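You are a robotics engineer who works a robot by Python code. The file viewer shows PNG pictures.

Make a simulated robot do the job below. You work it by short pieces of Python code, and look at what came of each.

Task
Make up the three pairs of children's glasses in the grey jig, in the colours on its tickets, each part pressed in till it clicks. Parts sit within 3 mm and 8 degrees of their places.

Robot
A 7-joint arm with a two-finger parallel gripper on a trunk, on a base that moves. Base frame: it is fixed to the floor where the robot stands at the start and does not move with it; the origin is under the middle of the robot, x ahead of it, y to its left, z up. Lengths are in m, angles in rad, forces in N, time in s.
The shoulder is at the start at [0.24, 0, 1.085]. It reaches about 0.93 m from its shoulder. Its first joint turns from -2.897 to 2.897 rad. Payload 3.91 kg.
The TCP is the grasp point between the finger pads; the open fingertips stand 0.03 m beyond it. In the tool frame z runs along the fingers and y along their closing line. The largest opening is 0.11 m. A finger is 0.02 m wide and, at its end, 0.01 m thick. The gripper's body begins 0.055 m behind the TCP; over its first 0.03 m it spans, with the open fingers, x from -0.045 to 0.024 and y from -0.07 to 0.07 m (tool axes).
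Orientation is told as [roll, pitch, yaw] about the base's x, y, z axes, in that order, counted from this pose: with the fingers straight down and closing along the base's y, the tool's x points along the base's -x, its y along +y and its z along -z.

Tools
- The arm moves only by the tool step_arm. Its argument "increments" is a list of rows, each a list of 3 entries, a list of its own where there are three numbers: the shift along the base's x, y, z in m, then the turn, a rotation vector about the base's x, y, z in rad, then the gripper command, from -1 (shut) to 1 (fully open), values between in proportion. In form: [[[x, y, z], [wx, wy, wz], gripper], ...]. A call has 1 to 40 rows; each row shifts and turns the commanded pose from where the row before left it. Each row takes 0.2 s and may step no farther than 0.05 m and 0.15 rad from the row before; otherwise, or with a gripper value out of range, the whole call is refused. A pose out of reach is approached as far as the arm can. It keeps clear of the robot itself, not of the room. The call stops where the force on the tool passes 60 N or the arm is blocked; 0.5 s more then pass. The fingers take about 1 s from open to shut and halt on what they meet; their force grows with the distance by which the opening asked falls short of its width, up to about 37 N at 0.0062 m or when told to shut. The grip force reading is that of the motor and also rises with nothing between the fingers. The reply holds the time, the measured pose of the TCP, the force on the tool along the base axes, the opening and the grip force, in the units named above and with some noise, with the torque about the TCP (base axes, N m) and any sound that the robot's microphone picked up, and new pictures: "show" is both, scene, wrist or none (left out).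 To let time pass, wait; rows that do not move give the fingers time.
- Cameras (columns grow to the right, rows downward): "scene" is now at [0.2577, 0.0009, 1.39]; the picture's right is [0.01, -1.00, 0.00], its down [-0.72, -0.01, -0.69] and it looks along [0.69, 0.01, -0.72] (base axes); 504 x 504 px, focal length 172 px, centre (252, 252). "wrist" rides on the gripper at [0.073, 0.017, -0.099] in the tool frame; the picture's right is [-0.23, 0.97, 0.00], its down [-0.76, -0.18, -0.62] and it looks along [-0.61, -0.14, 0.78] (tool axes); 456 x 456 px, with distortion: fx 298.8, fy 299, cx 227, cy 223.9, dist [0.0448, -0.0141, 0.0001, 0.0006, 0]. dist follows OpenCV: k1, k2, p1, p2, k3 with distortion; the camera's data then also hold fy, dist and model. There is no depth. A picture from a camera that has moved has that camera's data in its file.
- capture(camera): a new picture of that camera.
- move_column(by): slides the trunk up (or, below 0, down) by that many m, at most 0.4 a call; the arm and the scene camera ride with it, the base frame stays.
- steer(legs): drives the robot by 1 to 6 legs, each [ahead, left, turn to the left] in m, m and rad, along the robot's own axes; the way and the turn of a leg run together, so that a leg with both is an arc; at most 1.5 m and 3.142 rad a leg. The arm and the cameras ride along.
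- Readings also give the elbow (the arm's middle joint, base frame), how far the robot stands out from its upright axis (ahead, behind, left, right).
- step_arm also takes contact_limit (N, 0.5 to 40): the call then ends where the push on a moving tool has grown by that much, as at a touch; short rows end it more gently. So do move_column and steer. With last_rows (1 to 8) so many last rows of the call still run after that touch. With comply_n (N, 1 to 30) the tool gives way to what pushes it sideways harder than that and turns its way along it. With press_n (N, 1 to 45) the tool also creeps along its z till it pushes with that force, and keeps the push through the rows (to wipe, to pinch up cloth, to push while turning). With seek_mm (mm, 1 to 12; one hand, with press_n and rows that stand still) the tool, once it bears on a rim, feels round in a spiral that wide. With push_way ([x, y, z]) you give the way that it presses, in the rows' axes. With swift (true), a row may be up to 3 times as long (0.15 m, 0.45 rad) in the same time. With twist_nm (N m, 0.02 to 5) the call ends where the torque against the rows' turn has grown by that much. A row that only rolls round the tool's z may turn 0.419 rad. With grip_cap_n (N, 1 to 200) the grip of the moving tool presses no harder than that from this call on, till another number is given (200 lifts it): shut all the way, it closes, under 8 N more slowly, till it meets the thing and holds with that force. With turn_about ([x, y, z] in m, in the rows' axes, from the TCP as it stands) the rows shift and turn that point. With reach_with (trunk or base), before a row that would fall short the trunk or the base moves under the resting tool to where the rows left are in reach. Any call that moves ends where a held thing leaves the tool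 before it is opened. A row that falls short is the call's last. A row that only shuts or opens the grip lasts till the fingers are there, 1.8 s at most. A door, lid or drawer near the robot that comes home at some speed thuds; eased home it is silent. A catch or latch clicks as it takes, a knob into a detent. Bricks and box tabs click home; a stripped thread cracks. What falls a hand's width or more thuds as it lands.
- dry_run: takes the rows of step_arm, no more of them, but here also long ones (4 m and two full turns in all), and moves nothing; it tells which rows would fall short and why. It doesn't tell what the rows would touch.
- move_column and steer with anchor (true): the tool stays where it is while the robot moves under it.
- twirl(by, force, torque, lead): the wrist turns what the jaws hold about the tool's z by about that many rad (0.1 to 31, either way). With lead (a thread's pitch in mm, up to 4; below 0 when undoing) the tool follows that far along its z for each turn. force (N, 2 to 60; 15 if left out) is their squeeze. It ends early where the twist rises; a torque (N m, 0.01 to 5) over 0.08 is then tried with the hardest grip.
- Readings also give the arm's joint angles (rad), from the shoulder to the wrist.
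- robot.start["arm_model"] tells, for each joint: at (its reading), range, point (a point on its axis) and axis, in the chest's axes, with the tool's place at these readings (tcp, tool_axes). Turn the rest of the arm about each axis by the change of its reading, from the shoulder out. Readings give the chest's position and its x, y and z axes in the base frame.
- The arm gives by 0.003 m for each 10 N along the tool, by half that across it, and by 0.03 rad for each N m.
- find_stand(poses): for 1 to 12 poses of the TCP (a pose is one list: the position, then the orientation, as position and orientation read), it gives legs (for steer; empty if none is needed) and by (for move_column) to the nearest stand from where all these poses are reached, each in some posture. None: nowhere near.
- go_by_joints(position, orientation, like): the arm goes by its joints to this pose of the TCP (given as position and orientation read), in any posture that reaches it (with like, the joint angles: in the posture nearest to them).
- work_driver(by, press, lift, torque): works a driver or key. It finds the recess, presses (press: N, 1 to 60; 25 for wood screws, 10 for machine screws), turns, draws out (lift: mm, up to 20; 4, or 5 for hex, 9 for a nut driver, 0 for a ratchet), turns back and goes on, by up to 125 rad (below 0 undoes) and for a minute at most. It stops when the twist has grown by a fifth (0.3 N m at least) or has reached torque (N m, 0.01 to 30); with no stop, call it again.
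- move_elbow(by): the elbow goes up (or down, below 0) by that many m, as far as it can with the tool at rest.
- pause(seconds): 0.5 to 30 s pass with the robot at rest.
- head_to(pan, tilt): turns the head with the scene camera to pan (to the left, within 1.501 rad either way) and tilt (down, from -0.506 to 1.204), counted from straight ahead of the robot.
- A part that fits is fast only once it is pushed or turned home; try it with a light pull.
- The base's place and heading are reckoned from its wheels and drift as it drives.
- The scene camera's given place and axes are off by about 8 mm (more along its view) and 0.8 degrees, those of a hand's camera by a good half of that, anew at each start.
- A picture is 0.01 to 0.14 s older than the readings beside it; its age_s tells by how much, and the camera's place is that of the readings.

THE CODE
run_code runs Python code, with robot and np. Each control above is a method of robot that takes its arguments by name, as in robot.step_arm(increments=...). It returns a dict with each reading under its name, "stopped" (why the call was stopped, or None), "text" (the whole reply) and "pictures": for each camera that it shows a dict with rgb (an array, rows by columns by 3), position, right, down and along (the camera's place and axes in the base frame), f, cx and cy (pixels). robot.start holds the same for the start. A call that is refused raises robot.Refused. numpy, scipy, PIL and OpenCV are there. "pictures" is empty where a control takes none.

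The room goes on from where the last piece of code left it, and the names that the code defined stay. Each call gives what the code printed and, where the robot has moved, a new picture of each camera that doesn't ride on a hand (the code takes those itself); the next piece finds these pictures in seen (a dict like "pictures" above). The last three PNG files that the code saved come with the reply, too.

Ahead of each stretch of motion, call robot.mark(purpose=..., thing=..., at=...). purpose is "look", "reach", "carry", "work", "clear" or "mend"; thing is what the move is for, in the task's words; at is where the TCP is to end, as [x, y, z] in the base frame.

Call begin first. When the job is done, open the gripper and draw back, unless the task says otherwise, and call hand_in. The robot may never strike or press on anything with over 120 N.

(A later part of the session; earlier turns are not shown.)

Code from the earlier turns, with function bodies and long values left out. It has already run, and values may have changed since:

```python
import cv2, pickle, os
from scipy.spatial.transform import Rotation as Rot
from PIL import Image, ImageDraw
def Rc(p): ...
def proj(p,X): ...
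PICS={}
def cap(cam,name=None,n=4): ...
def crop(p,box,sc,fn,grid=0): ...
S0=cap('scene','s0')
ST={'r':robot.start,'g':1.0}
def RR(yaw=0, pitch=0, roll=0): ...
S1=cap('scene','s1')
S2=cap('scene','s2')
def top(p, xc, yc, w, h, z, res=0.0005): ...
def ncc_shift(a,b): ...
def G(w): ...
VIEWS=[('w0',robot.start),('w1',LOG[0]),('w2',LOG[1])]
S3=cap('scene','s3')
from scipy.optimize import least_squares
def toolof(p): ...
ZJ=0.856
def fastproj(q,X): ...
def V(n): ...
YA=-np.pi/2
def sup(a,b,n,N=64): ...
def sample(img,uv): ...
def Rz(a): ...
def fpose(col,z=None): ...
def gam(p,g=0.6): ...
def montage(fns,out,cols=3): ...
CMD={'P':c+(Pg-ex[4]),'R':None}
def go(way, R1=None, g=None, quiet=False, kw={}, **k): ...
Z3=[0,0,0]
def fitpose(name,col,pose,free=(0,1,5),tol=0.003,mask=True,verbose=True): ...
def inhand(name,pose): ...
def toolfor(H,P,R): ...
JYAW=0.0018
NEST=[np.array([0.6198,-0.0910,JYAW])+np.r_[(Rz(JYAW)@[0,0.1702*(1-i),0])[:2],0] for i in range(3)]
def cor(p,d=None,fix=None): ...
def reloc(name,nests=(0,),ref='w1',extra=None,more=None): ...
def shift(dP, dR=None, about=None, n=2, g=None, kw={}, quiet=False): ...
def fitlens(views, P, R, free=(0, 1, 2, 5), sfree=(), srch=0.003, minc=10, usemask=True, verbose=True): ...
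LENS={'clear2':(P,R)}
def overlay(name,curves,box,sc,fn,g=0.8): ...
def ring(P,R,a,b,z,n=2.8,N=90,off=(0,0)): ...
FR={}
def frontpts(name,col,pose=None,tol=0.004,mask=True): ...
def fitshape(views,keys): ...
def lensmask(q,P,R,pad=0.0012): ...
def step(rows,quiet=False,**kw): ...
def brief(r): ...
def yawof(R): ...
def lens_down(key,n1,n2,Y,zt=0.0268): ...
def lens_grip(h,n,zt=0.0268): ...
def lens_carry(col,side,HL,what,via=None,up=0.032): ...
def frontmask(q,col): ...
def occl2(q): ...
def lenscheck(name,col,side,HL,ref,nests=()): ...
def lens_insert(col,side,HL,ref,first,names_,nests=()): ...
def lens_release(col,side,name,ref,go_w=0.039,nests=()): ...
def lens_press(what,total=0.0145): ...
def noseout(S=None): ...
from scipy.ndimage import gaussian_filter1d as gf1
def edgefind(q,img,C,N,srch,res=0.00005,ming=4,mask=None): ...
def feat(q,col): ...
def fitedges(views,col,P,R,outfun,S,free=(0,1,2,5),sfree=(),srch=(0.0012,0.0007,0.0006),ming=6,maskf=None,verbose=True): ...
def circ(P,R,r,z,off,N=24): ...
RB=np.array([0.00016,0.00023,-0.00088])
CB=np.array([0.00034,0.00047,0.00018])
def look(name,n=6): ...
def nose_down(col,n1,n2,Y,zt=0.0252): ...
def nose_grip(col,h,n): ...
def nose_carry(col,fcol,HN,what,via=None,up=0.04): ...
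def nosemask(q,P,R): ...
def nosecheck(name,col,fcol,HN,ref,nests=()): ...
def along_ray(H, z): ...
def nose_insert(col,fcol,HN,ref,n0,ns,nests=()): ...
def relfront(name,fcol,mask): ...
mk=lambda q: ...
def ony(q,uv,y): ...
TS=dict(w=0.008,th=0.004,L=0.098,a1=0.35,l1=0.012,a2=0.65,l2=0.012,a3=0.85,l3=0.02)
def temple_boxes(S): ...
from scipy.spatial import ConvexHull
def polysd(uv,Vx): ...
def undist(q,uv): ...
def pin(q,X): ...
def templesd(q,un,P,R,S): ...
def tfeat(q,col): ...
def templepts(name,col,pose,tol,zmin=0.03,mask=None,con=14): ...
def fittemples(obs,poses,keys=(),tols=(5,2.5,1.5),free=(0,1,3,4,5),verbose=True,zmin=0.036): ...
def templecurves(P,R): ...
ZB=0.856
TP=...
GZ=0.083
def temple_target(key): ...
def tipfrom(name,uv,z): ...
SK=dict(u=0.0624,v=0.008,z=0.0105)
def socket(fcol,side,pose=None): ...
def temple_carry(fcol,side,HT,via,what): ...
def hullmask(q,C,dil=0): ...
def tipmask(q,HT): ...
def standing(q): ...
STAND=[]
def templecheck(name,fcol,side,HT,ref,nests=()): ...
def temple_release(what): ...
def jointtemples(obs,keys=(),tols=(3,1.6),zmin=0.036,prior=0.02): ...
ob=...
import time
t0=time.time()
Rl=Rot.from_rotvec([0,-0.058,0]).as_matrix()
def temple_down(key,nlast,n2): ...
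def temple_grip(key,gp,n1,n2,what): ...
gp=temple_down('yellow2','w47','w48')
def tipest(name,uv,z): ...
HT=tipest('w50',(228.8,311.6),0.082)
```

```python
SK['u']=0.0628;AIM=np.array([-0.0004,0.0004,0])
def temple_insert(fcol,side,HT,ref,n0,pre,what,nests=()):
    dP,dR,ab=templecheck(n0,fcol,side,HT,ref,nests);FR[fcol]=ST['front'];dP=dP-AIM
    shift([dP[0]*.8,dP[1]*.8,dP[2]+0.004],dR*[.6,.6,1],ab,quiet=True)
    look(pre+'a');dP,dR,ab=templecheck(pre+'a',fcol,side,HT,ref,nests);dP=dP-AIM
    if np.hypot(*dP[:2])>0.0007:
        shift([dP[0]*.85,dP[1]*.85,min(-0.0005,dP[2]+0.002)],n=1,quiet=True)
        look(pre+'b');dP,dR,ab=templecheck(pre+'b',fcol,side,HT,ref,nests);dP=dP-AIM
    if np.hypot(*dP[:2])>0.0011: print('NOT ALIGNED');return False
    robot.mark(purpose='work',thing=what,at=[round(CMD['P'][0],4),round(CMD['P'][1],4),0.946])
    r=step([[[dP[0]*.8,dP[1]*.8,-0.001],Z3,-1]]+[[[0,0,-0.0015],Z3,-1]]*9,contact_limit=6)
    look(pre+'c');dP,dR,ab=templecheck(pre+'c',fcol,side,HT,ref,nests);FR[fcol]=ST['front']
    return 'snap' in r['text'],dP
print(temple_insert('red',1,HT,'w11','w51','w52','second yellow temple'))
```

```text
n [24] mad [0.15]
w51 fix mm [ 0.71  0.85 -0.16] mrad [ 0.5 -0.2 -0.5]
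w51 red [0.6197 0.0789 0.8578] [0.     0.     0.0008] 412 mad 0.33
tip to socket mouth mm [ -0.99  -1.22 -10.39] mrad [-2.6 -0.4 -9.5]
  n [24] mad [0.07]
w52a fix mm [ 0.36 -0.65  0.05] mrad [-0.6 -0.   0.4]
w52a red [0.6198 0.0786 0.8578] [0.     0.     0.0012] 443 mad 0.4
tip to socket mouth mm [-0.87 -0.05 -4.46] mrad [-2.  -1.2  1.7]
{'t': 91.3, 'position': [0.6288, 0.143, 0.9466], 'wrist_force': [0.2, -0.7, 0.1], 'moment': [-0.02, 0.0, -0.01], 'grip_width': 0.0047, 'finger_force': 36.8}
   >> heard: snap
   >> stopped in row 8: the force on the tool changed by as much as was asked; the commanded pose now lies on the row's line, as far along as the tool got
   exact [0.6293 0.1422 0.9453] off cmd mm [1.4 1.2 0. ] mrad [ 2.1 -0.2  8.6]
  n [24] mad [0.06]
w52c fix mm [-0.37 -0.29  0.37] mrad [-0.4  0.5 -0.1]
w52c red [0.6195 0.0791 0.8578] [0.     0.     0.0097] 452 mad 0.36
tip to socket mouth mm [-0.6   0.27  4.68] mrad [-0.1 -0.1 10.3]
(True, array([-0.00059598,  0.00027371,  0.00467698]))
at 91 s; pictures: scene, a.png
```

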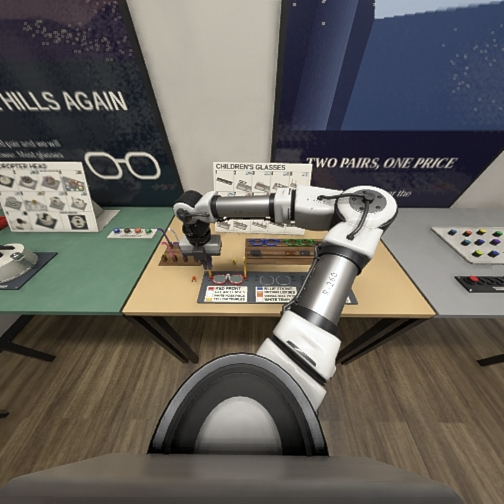

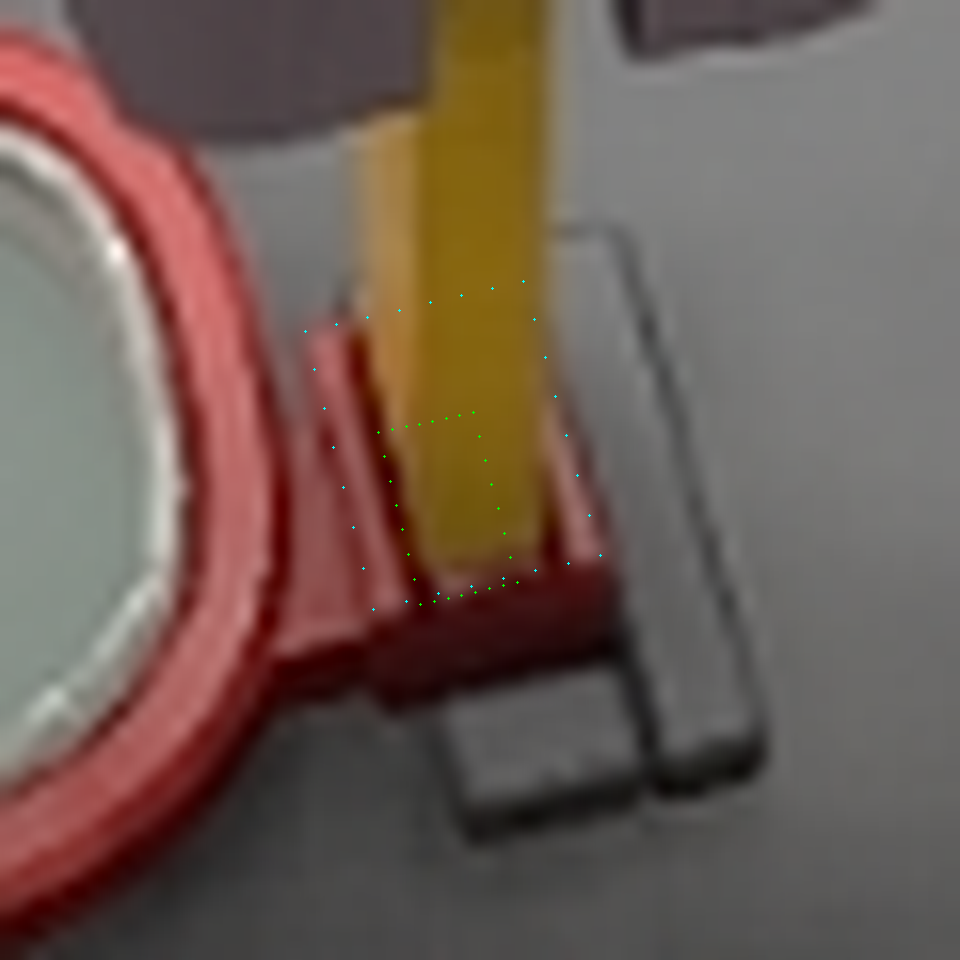

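```python
STAND.append(('red',1))
S52=cap('scene','s52',8)
# correct the scene camera on known jig and rack points
def scene_overlay(S,P,R,gw,box,sc,fn,boxes):
    x0,y0,x1,y1=box
    im=Image.fromarray(gam(S,.7)['rgb'][y0:y1,x0:x1]).resize((int((x1-x0)*sc),int((y1-y0)*sc)),Image.LANCZOS);d=ImageDraw.Draw(im)
    for (xa,xb,ya,yb,za,zb),col in boxes:
        C=np.array([[x,y,z] for x in(xa,xb) for y in(ya,yb) for z in(za,zb)]);uv=(proj(S,C@R.T+P)-[x0,y0]+.5)*sc
        for i in range(8):
            for j in range(i):
                if bin(i^j).count('1')==1: d.line([tuple(uv[i]),tuple(uv[j])],fill=col)
    im.save(fn)
def scor(S,x):
    q=dict(S);q['position']=S['position']+x[:3];M=Rot.from_rotvec(x[3:]).as_matrix()@Rc(S);q['right'],q['down'],q['along']=M.T;return q
obsS=[]
q1=cor(PICS['w1'])
for c in [(0.59,0.135),(0.555,0.135),(0.59,-0.035),(0.555,-0.035),(0.59,-0.205),(0.555,-0.205),(0.59,-0.14),(0.555,-0.14),(0.59,0.025),(0.555,0.025)]:
    a=cv2.GaussianBlur(top(q1,c[0],c[1],0.04,0.04,ZJ)[0],(0,0),3);b=top(S3,c[0],c[1],0.09,0.09,ZJ)[0];u,v,m=ncc_shift(a,b)
    if m>0.8: obsS.append((np.array([c[0],c[1],ZJ]),proj(S3,[c[0]-v*.0005,c[1]-u*.0005,ZJ])[0]))
print(len(obsS))
tips=[((0.6843,0.3428,0.983),(149.2,243.3)),((0.684,0.3008,0.983),(162,243.5)),((0.684,0.259,0.983),(173.6,244)),((0.759,0.2175,0.983),(191.5,229.7)),((0.759,0.342,0.983),(157.8,229.3))]
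s=least_squares(lambda x:np.r_[np.concatenate([(proj(scor(S3,x),X)[0]-uv)/0.2 for X,uv in obsS]+[(proj(scor(S2,x),X)[0]-uv)/0.6 for X,uv in tips]),x[:3]/0.008,x[3:]/0.014],np.zeros(6),x_scale=.001);SD=s.x;print(SD.round(4),s.fun.round(1))
B=[((-.045,.024,-.07,.07,-.085,-.055),(0,255,0))]
q=cor(PICS['w1']);scene_overlay(scor(S1,SD),q['P'],q['R'],.11,(215,140,320,260),9,'a.png',B+[((-.01,.01,s*.055,s*.065,0,.03),(0,255,255)) for s in(1,-1)])
q=cor(PICS['w52c']);scene_overlay(scor(S52,SD),q['P'],q['R'],.005,(165,190,245,295),11,'b.png',B+[((-.01,.01,s*.002,s*.012,0,.03),(0,255,255)) for s in(1,-1)])
q=cor(PICS['w0']);scene_overlay(scor(S0,SD),q['P'],q['R'],.11,(0,215,140,345),8,'c.png',B+[((-.01,.01,s*.055,s*.065,0,.03),(0,255,255)) for s in(1,-1)])
```

```text
9
[ 0.0009 -0.0179 -0.0082  0.0072  0.0009  0.0016] [ 1.   1.3  1.4  1.3  0.1  0.5 -0.1 -1.4  0.5  0.6 -0.  -1.  -1.5  1.
 -0.1  0.5 -0.5 -0.9 -0.1 -0.9 -1.1 -1.1 -0.2 -1.8 -0.5 -1.   0.2 -0.4
  0.1 -2.2 -1.   0.5  0.1  0.1]
at 91 s; pictures: a.png, b.png, c.png
```

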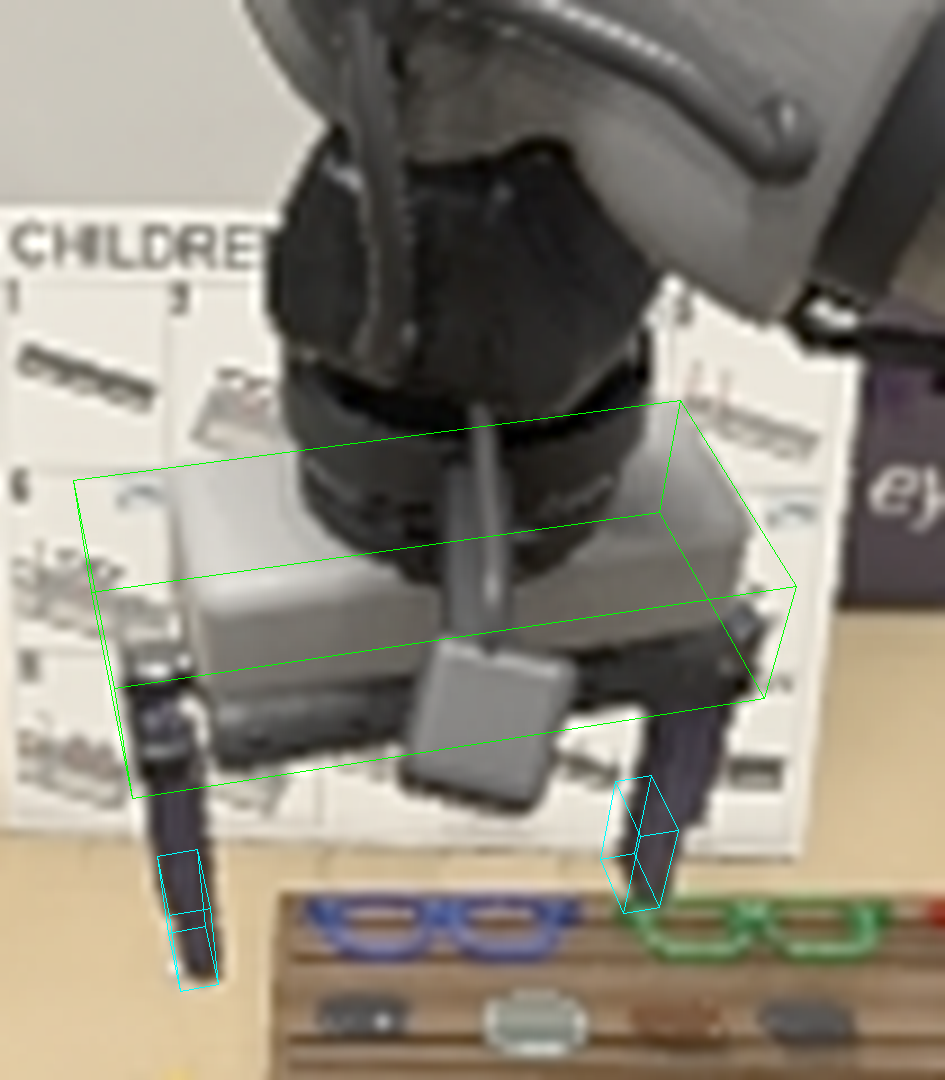

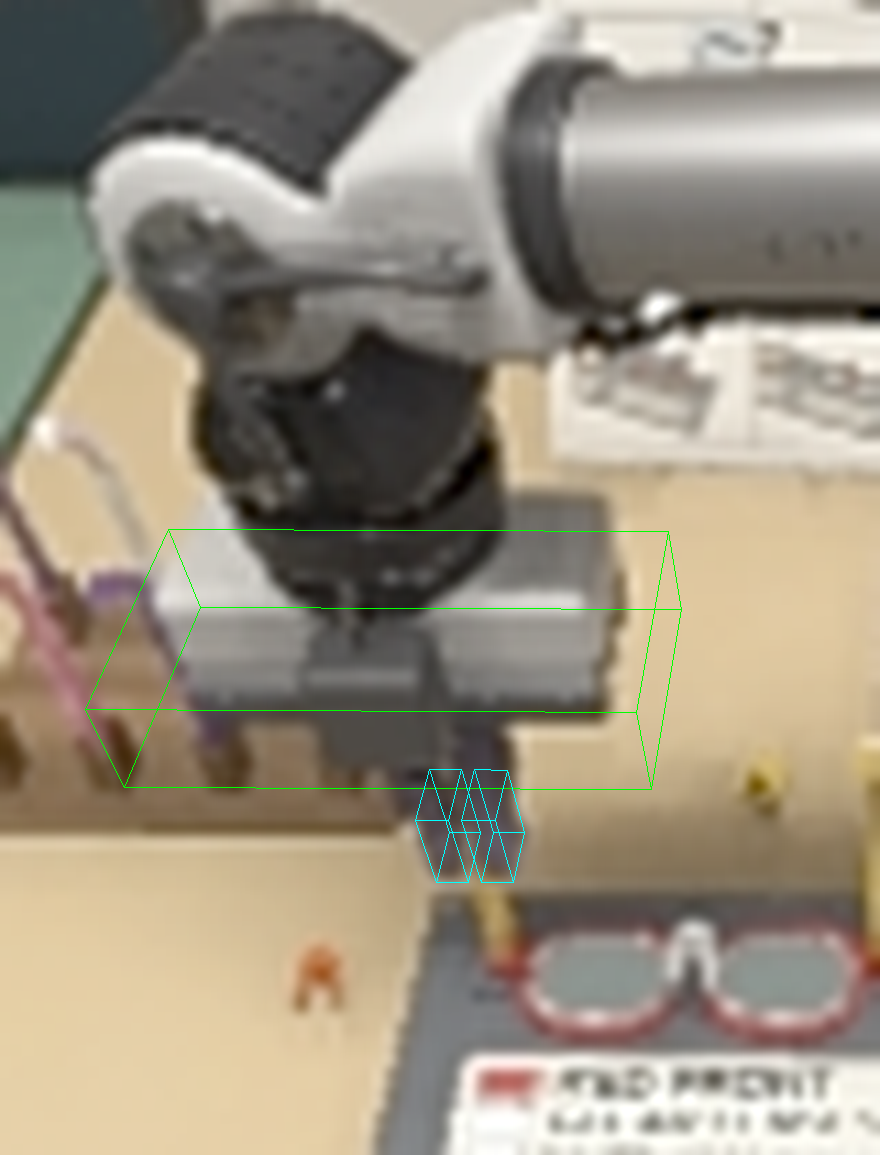

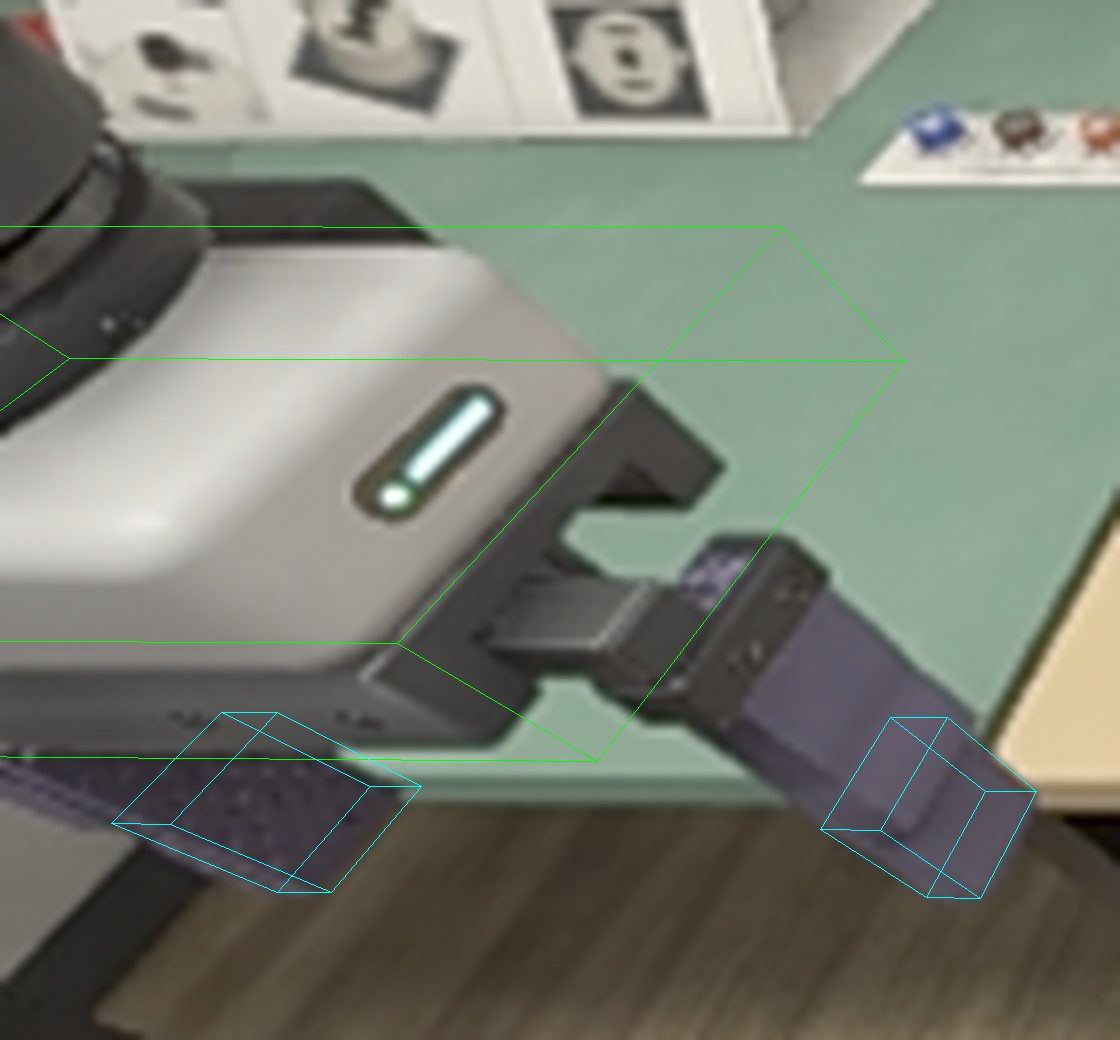

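```python
temple_release('second yellow temple')
Pb,Rb=fpose('blue');Pg=Pb+Rb@[0,-0.030,0]
robot.mark(purpose='reach',thing='blue front',at=[round(Pg[0],4),round(Pg[1],4),0.8945])
p0=CMD['P']
go([p0+[0.045,0,0.025],[0.77,-0.02,0.975],[Pg[0],Pg[1],0.915]],RR(YA+yawof(Rb)),G(0.060),rf=(0.15,0.95),gf=0.2)
look('w53');ps=fitpose('w53','blue',fpose('blue'));fitpose('w53','blue',ps,(0,1,2,5))
crop(gam(V('w53'),.85),(60,130,456,456),3.6,'a.png',20)
```

```text
{'t': 96.1, 'position': [0.8146, -0.0865, 0.9165], 'wrist_force': [-0.5, -0.2, 1.0], 'moment': [0.0, -0.02, -0.01], 'grip_width': 0.0597, 'finger_force': 0.1}
   exact [ 0.8145 -0.0888  0.9145] off cmd mm [ 1.4 -0.  -0.5] mrad [ 0.1 -1.4  5.7]
w53 blue [ 0.8127 -0.0582  0.8628] [0.     0.     0.0044] 1223 mad 0.36
w53 blue [ 0.8128 -0.0578  0.8636] [0.     0.     0.0038] 1230 mad 0.35
at 96 s; pictures: scene, a.png
```

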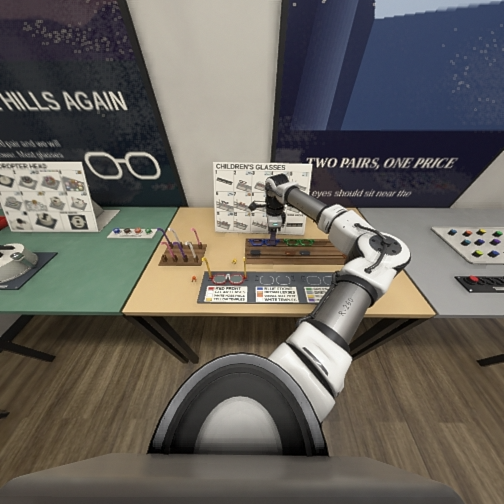

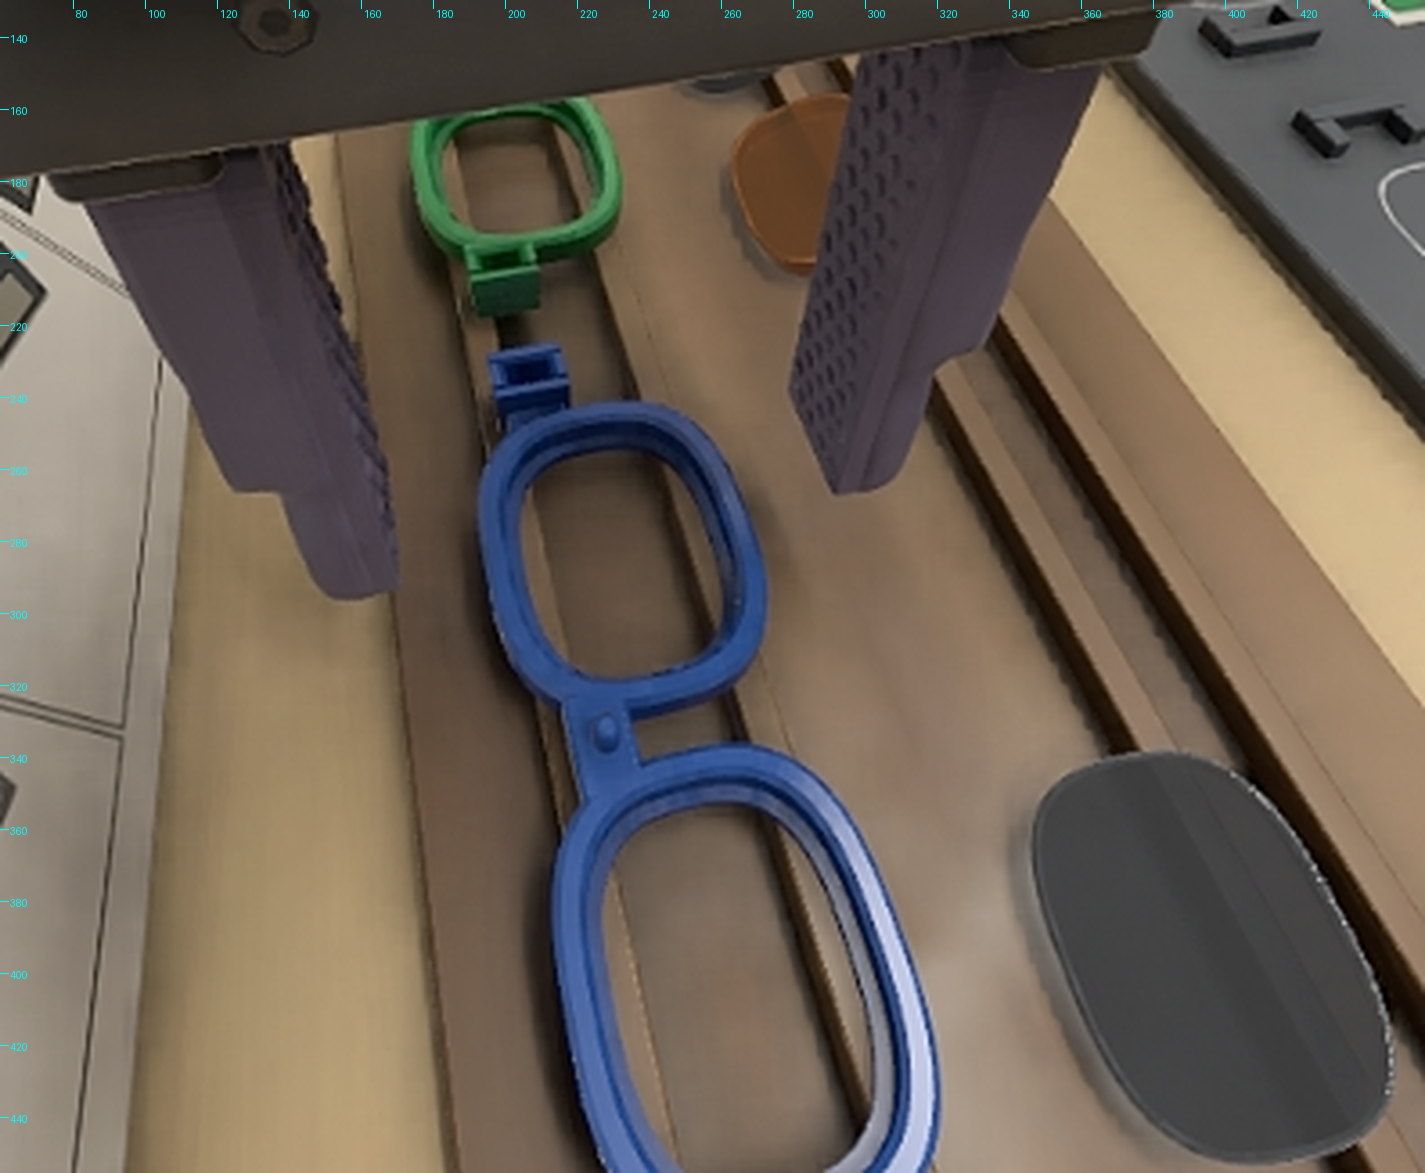

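```python
def front_pick(col,n1,pre,zu=0.0318):
    ps=fitpose(n1,col,fpose(col));q=cor(PICS[n1]);Pg=ps[0]+ps[1]@[0,-0.030,0]+[0,0,zu]
    dP=Pg-q['P'];dR=Rot.from_matrix(RR(YA+yawof(ps[1]))@q['R'].T).as_rotvec();print('to go',(dP*1000).round(1),(dR*1000).round(1))
    go(CMD['P']+dP*[.7,.7,1],Rot.from_rotvec(dR*[.5,.5,1]).as_matrix()@CMD['R'],G(0.054),v=0.012,quiet=True)
    look(pre+'a');ps=fitpose(pre+'a',col,ps,(0,1,2,5));h=inhand(pre+'a',ps);print('in hand',h[0].round(4))
    d=CMD['R']@[0,h[0][1],np.clip(h[0][2]-zu,-0.001,0.0015) if abs(h[0][2]-zu)>0.0007 else 0]
    step([[d.tolist(),Z3,G(0.048)],[Z3,Z3,-1]],grip_cap_n=25)
    look(pre+'b');ps=fitpose(pre+'b',col,ps,(0,1,2,5),mask=occl2(cor(PICS[pre+'b'])));H=inhand(pre+'b',ps);print('in hand',H[0].round(4))
    assert 0.039<ST['r']['grip_width']<0.043
    return H
def front_carry(col,i,H,what):
    Pt,Rt=toolfor(H,np.array([NEST[i][0],NEST[i][1],ZJ+0.012]),Rz(JYAW))
    robot.mark(purpose='carry',thing=what,at=(Pt-[0,0,0.012]).round(4).tolist())
    go([CMD['P']+[0,0,0.035],Pt+[0.02,0,0.027],Pt],Rt)
def frontcheck(name,col,i,H,ref='w1'):
    q=cor(PICS[name]);reloc(name,(i,),ref=ref,extra=standing(q));q=cor(PICS[name]);pose=(q['P']+q['R']@H[0],q['R']@H[1])
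    P,R=fitpose(name,col,pose,(0,1,5),mask=occl2(q)|standing(q),tol=0.002);ST['front']=(P,R)
    dP=np.r_[NEST[i][:2],ZJ]-P;dR=Rot.from_matrix(Rz(JYAW)@R.T).as_rotvec()
    print('to go mm',(dP*1000).round(2),'mrad',(dR*1000).round(1));return dP,dR,P-q['P']
H=front_pick('blue','w53','w54')
front_carry('blue',1,H,'blue front')
look('w55');dP,dR,ab=frontcheck('w55','blue',1,H)
crop(gam(V('w55'),.85),(100,130,456,456),4,'a.png',20)
```

```text
w53 blue [ 0.8127 -0.0582  0.8628] [0.     0.     0.0044] 1223 mad 0.36
to go [ -2.   -0.9 -20.6] [-0.1  1.4  0.6]
w54a blue [ 0.8126 -0.0587  0.8628] [0.     0.     0.0012] 1344 mad 0.44
in hand [ 0.0298 -0.0006  0.0306]
{'t': 98.7, 'position': [0.8133, -0.0886, 0.8946], 'wrist_force': [0.0, 0.4, 0.5], 'moment': [-0.01, 0.0, -0.03], 'grip_width': 0.0408, 'finger_force': 19.6}
   exact [ 0.8129 -0.0899  0.895 ] off cmd mm [ 1.7 -0.5 -0.4] mrad [ 0.4 -3.9  4.7]
w54b blue [ 0.8131 -0.059   0.8627] [0.     0.     0.0061] 1229 mad 0.44
in hand [ 0.0299 -0.0002  0.0317]
{'t': 100.6, 'position': [0.6227, -0.1186, 0.9013], 'wrist_force': [0.7, -0.4, 0.3], 'moment': [0.0, 0.01, 0.0], 'grip_width': 0.0408, 'finger_force': 19.4}
   exact [ 0.6212 -0.12    0.9018] off cmd mm [1.3 0.9 0.2] mrad [-1.1 -0.1  5.8]
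  n [104, 44] mad [0.21, 0.63]
w55 fix mm [ 0.76  0.35 -0.4 ] mrad [-1.8 -2.6 -1.6]
w55 blue [ 0.6218 -0.0898  0.8696] [-0.0028 -0.0027  0.0045] 1002 mad 0.44
to go mm [ -2.05  -1.24 -11.75] mrad [ 2.8  2.7 -2.7]
at 101 s; pictures: scene, a.png
```

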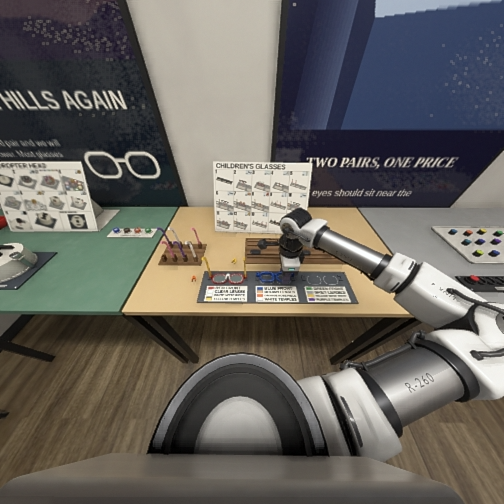

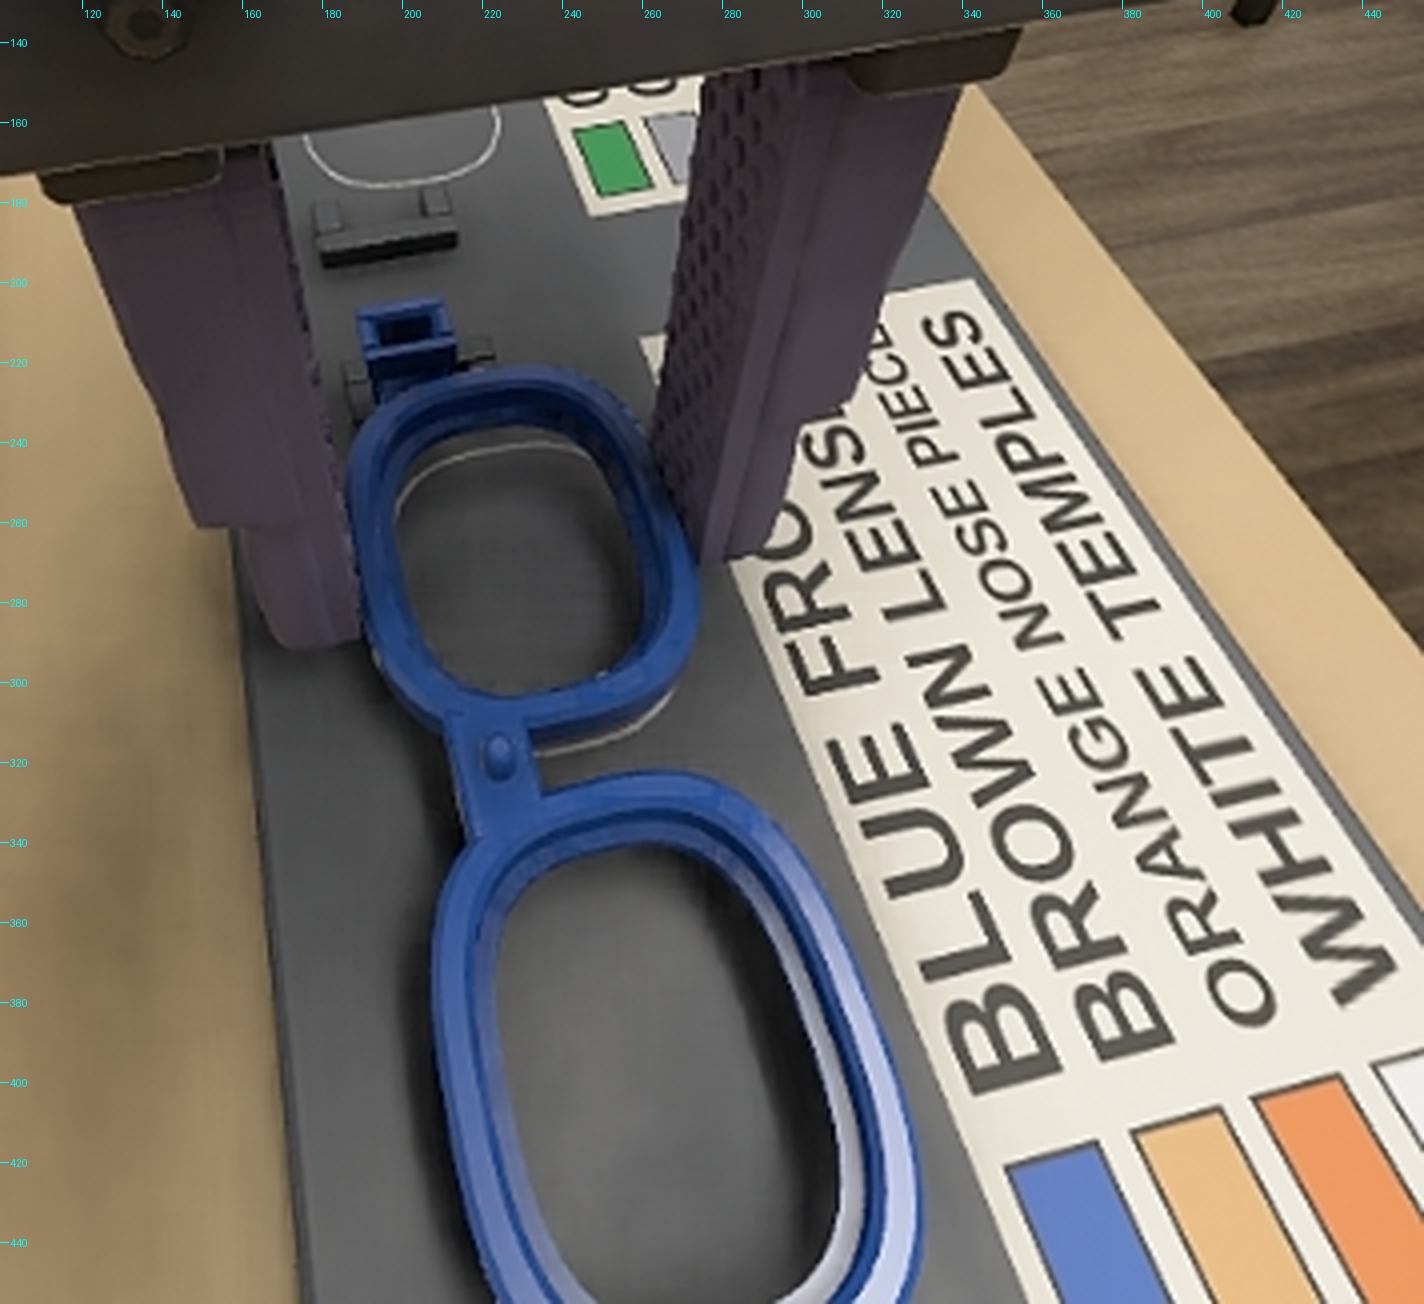

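```python
def front_insert(col,i,H,first,pre,ref,what):
    dP,dR,ab=first
    shift([dP[0]*.8,dP[1]*.8,dP[2]+0.0065],dR*[0.5,0.5,1],ab,quiet=True)
    look(pre+'a');dP,dR,ab=frontcheck(pre+'a',col,i,H,ref)
    if np.hypot(*dP[:2])>0.0015 or abs(dR[2])>0.015: print('NOT ALIGNED');return False
    robot.mark(purpose='work',thing=what,at=(CMD['P']+dP).round(4).tolist())
    d=dP*.8+ab-Rot.from_rotvec([0,0,dR[2]*.7]).apply(ab)
    r=step([[[d[0],d[1],-0.001],[0,0,dR[2]*.7],-1]]+[[[0,0,-0.002],Z3,-1]]*6,contact_limit=14)
    look(pre+'b');q=cor(PICS[pre+'b']);reloc(pre+'b',(),ref=ref,extra=standing(q));q=cor(PICS[pre+'b'])
    ps=fitpose(pre+'b',col,(q['P']+q['R']@H[0],q['R']@H[1]),(0,1,2,3,5),mask=occl2(q)|standing(q),tol=0.002)
    FR[col]=fitpose(pre+'b',col,(np.r_[ps[0][:2],ZJ],Rz(yawof(ps[1]))),mask=occl2(q)|standing(q),tol=0.002)
    crop(gam(V(pre+'b'),.8),(150,170,340,456),4.6,'a.png',10)
front_insert('blue',1,H,(dP,dR,ab),'w56','w55','blue front')
```

```text
n [98, 41] mad [0.36, 0.96]
w56a fix mm [-0.18  1.32 -0.77] mrad [  0.1 -13.9   3.5]
w56a blue [ 0.6193 -0.091   0.8654] [-0.0001 -0.0127  0.0073] 984 mad 0.45
to go mm [ 0.47 -0.01 -7.62] mrad [ 0.1 12.7 -5.5]
{'t': 103.7, 'position': [0.6194, -0.1207, 0.8912], 'wrist_force': [0.5, 0.3, 3.7], 'moment': [0.05, 0.0, 0.01], 'grip_width': 0.0408, 'finger_force': 19.4}
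   >> stopped in row 7: the force on the tool changed by as much as was asked; the commanded pose now lies on the row's line, as far along as the tool got
   exact [ 0.6195 -0.1217  0.8895] off cmd mm [1.  0.3 0. ] mrad [-4.  -0.7  2.9]
  n [92] mad [0.05]
w56b fix mm [0.47 0.62 0.32] mrad [-0.  -0.1 -0.5]
w56b blue [ 0.62   -0.0911  0.8583] [ 0.0048  0.0006 -0.0044] 888 mad 0.43
w56b blue [ 0.6199 -0.0913  0.8578] [ 0.      0.     -0.0025] 888 mad 0.47
at 104 s; pictures: scene, a.png
```

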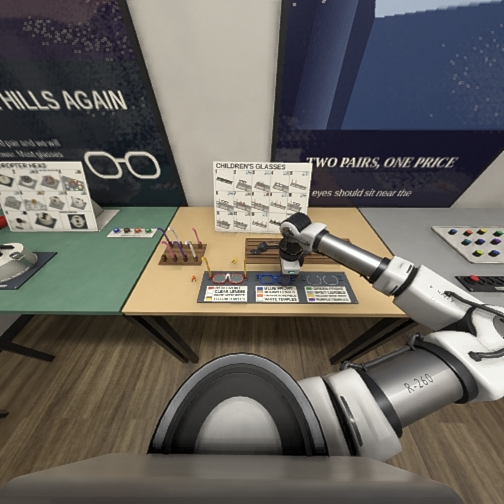

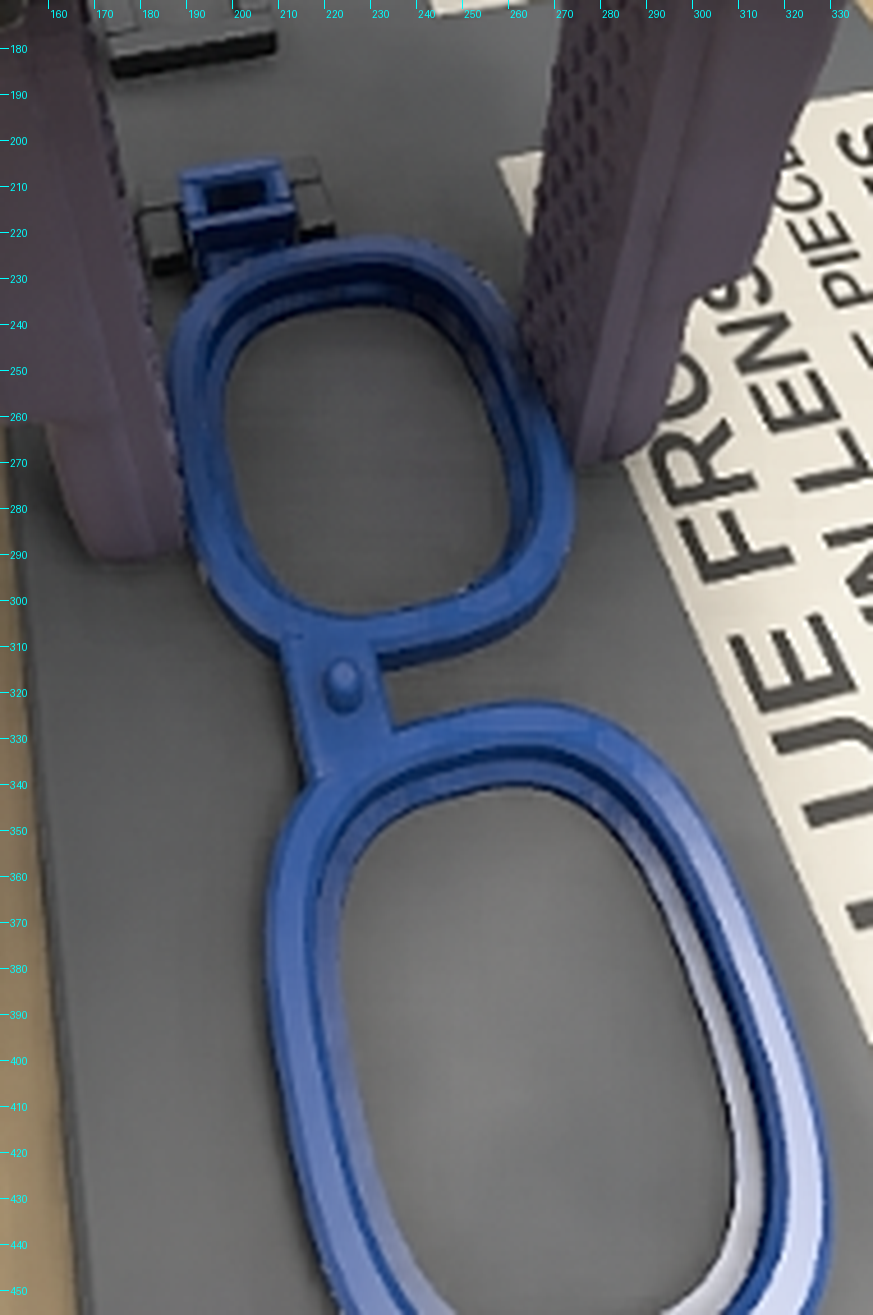

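```python
def lenssolid(N=72): return np.vstack([np.c_[sup(0.0217,0.0163,2.8,N),np.full(N,z)] for z in(-0.0002,-0.0047)]+[np.c_[sup(0.0212,0.0158,2.8,N),np.full(N,z)] for z in(0.0003,)])
LSOL=lenssolid()
def labimg(q):
    a=q['rgb'].astype(np.float32)+8;l=np.log(a);return np.dstack([l.mean(2)*0.6,(l[...,0]-l[...,2])*1.3,(l[...,0]-l[...,1])*1.3]).astype(np.float32)
def silpts(q,P,R,srch,mask,ming=0.02):
    uv=fastproj(q,LSOL@R.T+P);Hh=uv[ConvexHull(uv).vertices];Hh=np.vstack([Hh,Hh[:1]])
    sl=np.r_[0,np.cumsum(np.linalg.norm(np.diff(Hh,axis=0),axis=1))];s=np.linspace(0,sl[-1],90,endpoint=False)
    C=np.c_[np.interp(s,sl,Hh[:,0]),np.interp(s,sl,Hh[:,1])];T_=np.roll(C,-1,0)-np.roll(C,1,0);N=np.c_[T_[:,1],-T_[:,0]];N/=np.linalg.norm(N,axis=1)[:,None]
    t=np.arange(-srch-1,srch+1.01,0.1);U=C[:,None]+t[None,:,None]*N[:,None];v=sample(labimg(q),U)
    g=np.linalg.norm(gf1(v,4,axis=1,order=1,mode='nearest'),axis=2)*10;w=g*np.exp(-0.5*(t/srch/0.9)**2);k=w.argmax(1);i=np.arange(90);u=U[i,k]
    ok=(g[i,k]>ming)&(abs(t[k])<srch)&(u.min(1)>2)&(u.max(1)<453);ui=u.clip(0,455).round().astype(int);ok&=mask[ui[:,1],ui[:,0]]==0
    return u[ok]
def fitsil(views,P,R,free=(0,1,2,3,4,5),srchs=(5,2.5,1.5),maskf=None,verbose=True,freefix=False):
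    P=np.array(P,float);nf=len(free);fx={n:np.zeros(3) for n in views}
    def Q(n,f): 
        q=cor(PICS[n]);q['position']=q['position']+f;return q
    for sr in srchs:
        D=[(n,undist(Q(n,fx[n]),u)) for n in views for u in [silpts(Q(n,fx[n]),P,R,sr,(maskf or occl2)(cor(PICS[n])))] if len(u)>8]
        def un(x):
            v=np.zeros(6);v[list(free)]=x[:nf];return P+v[:3],Rot.from_rotvec(v[3:]).as_matrix()@R,dict(zip(views,x[nf:].reshape(-1,3))) if freefix else fx
        def res(x,det=False):
            P2,R2,f2=un(x);X=LSOL@R2.T+P2;out=[polysd(u,pin(Q(n,f2[n]),X)) for n,u in D]
            if det: print('   ',[(n,len(o),round(float(1.48*np.median(abs(o))),2)) for (n,u),o in zip(D,out)])
            return np.concatenate(out+([x[nf:]/0.0006*0.5] if freefix else []))
        s=least_squares(res,np.r_[np.zeros(nf),np.ravel([fx[n] for n in views]) if freefix else []],loss='soft_l1',f_scale=0.3,x_scale=[.001 if i<3 else .03 for i in free]+([.001]*3*len(views) if freefix else []),max_nfev=25)
        if verbose and sr==srchs[-1]: res(s.x,True)
        P,R,fx=un(s.x)
    if verbose: print(views,P.round(4),'rpy',Rot.from_matrix(R).as_euler('zyx')[::-1].round(3))
    return P,R
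def lensoverlay(n,P,R,fn,sc=5,half=55):
    c=proj(V(n),P)[0].round().astype(int);x0=int(np.clip(c[0]-half,0,456-2*half));y0=int(np.clip(c[1]-half,0,456-2*half))
    overlay(n,[(ring(P,R,0.0215,0.0161,0,N=60),(0,255,255)),(ring(P,R,0.0217,0.0163,-0.0047,N=60),(255,255,0))],(x0,y0,x0+2*half,y0+2*half),sc,fn,0.7)
Ry=lambda a: Rot.from_euler('y',a).as_matrix()
for n in('w3','w4','w5','w12','w13','w20','w21','w22'):
    p=PICS[n];p['fix']=np.r_[(np.array(dict(VIEWS)[n]['position'])+RB-toolof(p)[0]+CB)*0.5,0,0,0]
LENS['brown2']=fitsil(['w3'],[0.737,-0.393,0.8678],np.eye(3),free=(0,1,5))
LENS['brown1']=fitsil(['w1','w3','w12','w13'],[0.7555,-0.169,0.866],Ry(0.42),freefix=True)
LENS['grey2']=fitsil(['w1','w3','w4'],[0.7555,-0.228,0.866],Ry(0.42),freefix=True)
LENS['grey1']=fitsil(['w1','w12','w53','w28'],[0.7555,-0.02,0.866],Ry(0.42),freefix=True)
fs=[]
for k,(n,l) in enumerate((('w3','brown2'),('w3','brown1'),('w12','brown1'),('w3','grey2'),('w53','grey1'),('w1','grey1'))): lensoverlay(n,*LENS[l],'/tmp/t/%d.bmp'%k,4.5,62);fs.append('/tmp/t/%d.bmp'%k)
montage(fs,'a.png')
```

```text
[('w3', 90, 0.25)]
['w3'] [ 0.7375 -0.3959  0.8678] rpy [-0.     0.    -0.012]
    [('w1', 90, 0.4), ('w3', 90, 0.32), ('w12', 90, 0.36), ('w13', 63, 0.16)]
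['w1', 'w3', 'w12', 'w13'] [ 0.7543 -0.1679  0.8628] rpy [ 0.06   0.402 -0.117]
    [('w1', 70, 0.22), ('w3', 90, 0.23), ('w4', 22, 0.78)]
['w1', 'w3', 'w4'] [ 0.7547 -0.226   0.8643] rpy [ 0.004  0.355 -0.012]
    [('w1', 88, 0.17), ('w12', 34, 0.22), ('w53', 88, 0.3), ('w28', 62, 0.3)]
['w1', 'w12', 'w53', 'w28'] [ 0.7556 -0.0197  0.8667] rpy [-0.006  0.315 -0.064]
at 104 s; pictures: a.png
```

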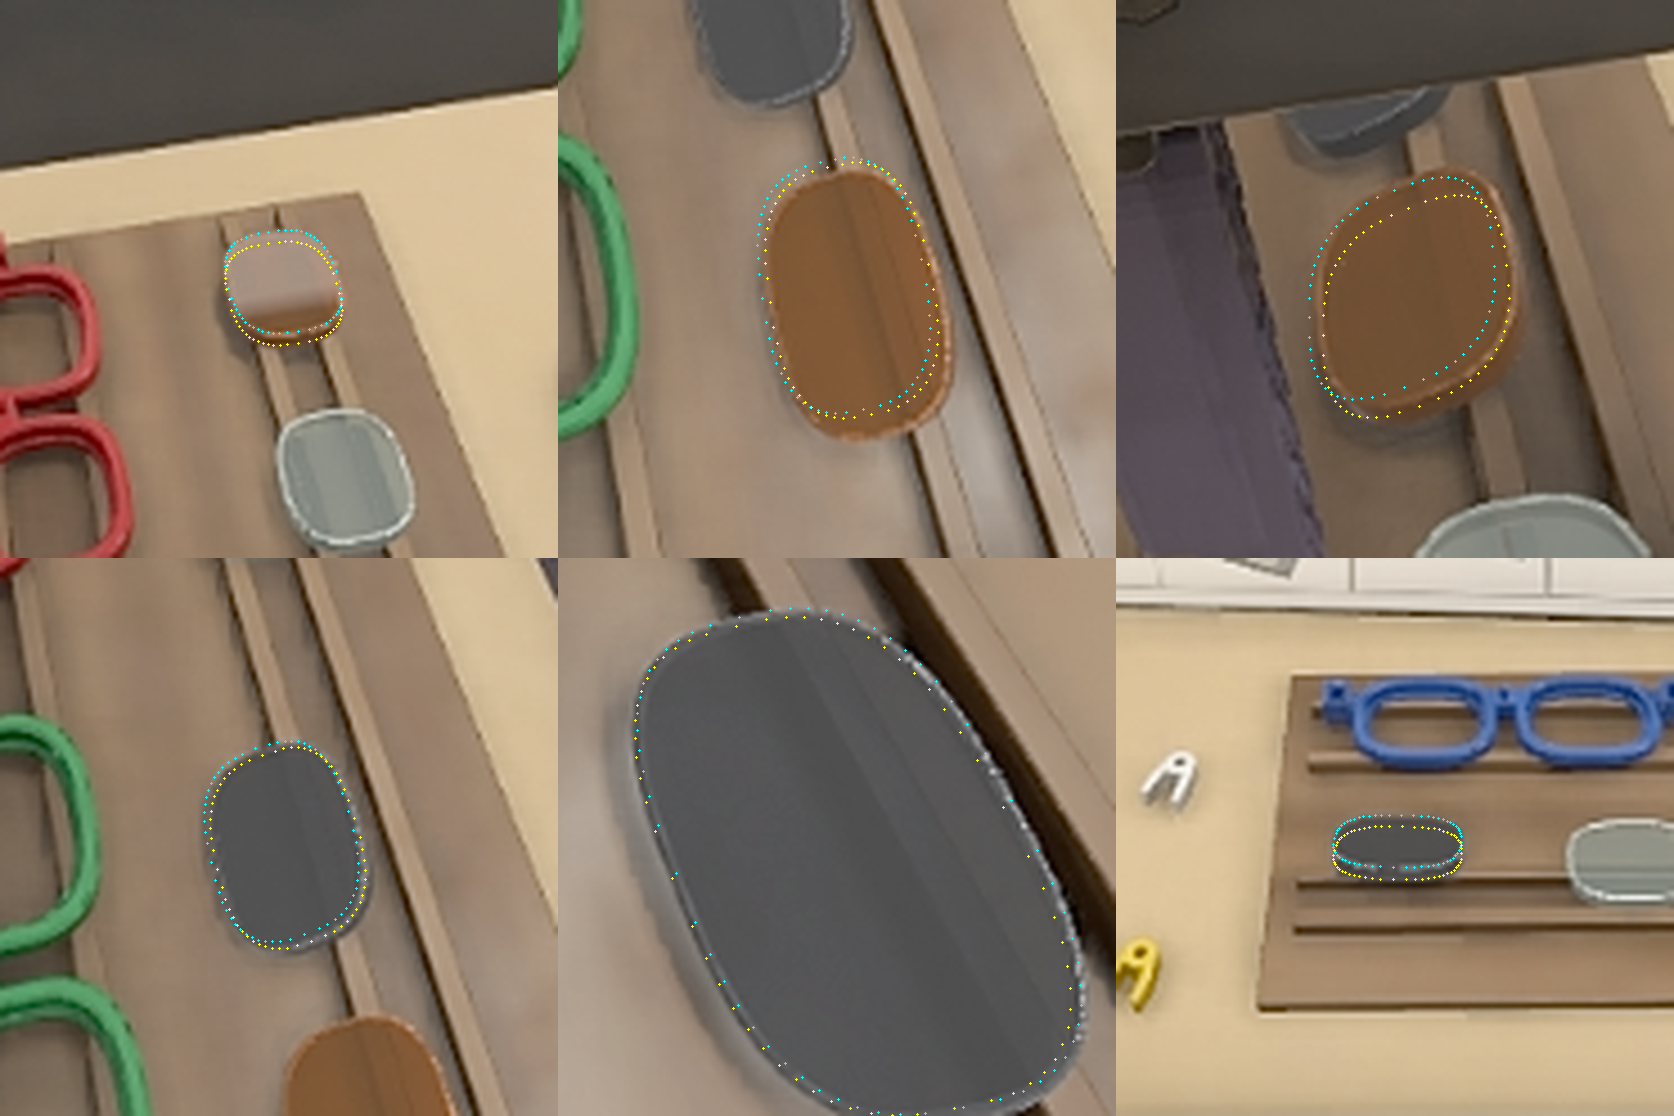

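```python
LENS['brown1']=fitsil(['w1','w3','w12','w13'],[0.7545,-0.1675,0.8667],Ry(0.315),free=(0,1,4,5),srchs=(3,2,1.5))
LENS['grey2']=fitsil(['w1','w3'],[0.7555,-0.225,0.8667],Ry(0.315),free=(0,1,4,5),srchs=(3,2,1.5))
robot.mark(purpose='clear',thing='blue front',at=(CMD['P']+[0,0,0.04]).round(4).tolist())
step([[[0,0,0.001],Z3,G(0.052)],[Z3,Z3,G(0.052)]],quiet=True)
P,R=LENS['brown2']
robot.mark(purpose='reach',thing='brown lens',at=[round(P[0],4),round(P[1],4),0.8945])
r=go([CMD['P']+[0,0,0.038],[P[0]-0.01,P[1]+0.03,0.932],[P[0],P[1],0.912]],RR(YA+yawof(R)),G(0.044),gf=0.3)
look('w57');P,R=fitsil(['w57'],P,R,free=(0,1,2,5));fitlens(['w57'],P,R,minc=4,srch=0.0015);lensoverlay('w57',P,R,'a.png',8)
```

```text
[('w1', 85, 0.49), ('w3', 73, 0.79), ('w12', 90, 0.57), ('w13', 60, 0.83)]
['w1', 'w3', 'w12', 'w13'] [ 0.7544 -0.1655  0.8667] rpy [ 0.05   0.491 -0.127]
    [('w1', 65, 0.24), ('w3', 90, 0.3)]
['w1', 'w3'] [ 0.7543 -0.2242  0.8667] rpy [ 0.02   0.275 -0.068]
{'t': 107.0, 'position': [0.7378, -0.3947, 0.9132], 'wrist_force': [0.6, 0.3, 0.0], 'moment': [0.02, 0.01, 0.02], 'grip_width': 0.044, 'finger_force': 0.0}
   exact [ 0.7366 -0.3958  0.9127] off cmd mm [-0.8  0.1  0.7] mrad [-5.4 -3.9  7.7]
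    [('w57', 89, 0.37)]
['w57'] [ 0.7363 -0.3973  0.8668] rpy [-0.     0.     0.025]
['w57'] [ 0.7367 -0.3935  0.8731] [ 0.     0.    -0.036] [47] mad 0.27 {}
at 107 s; pictures: scene, a.png
```

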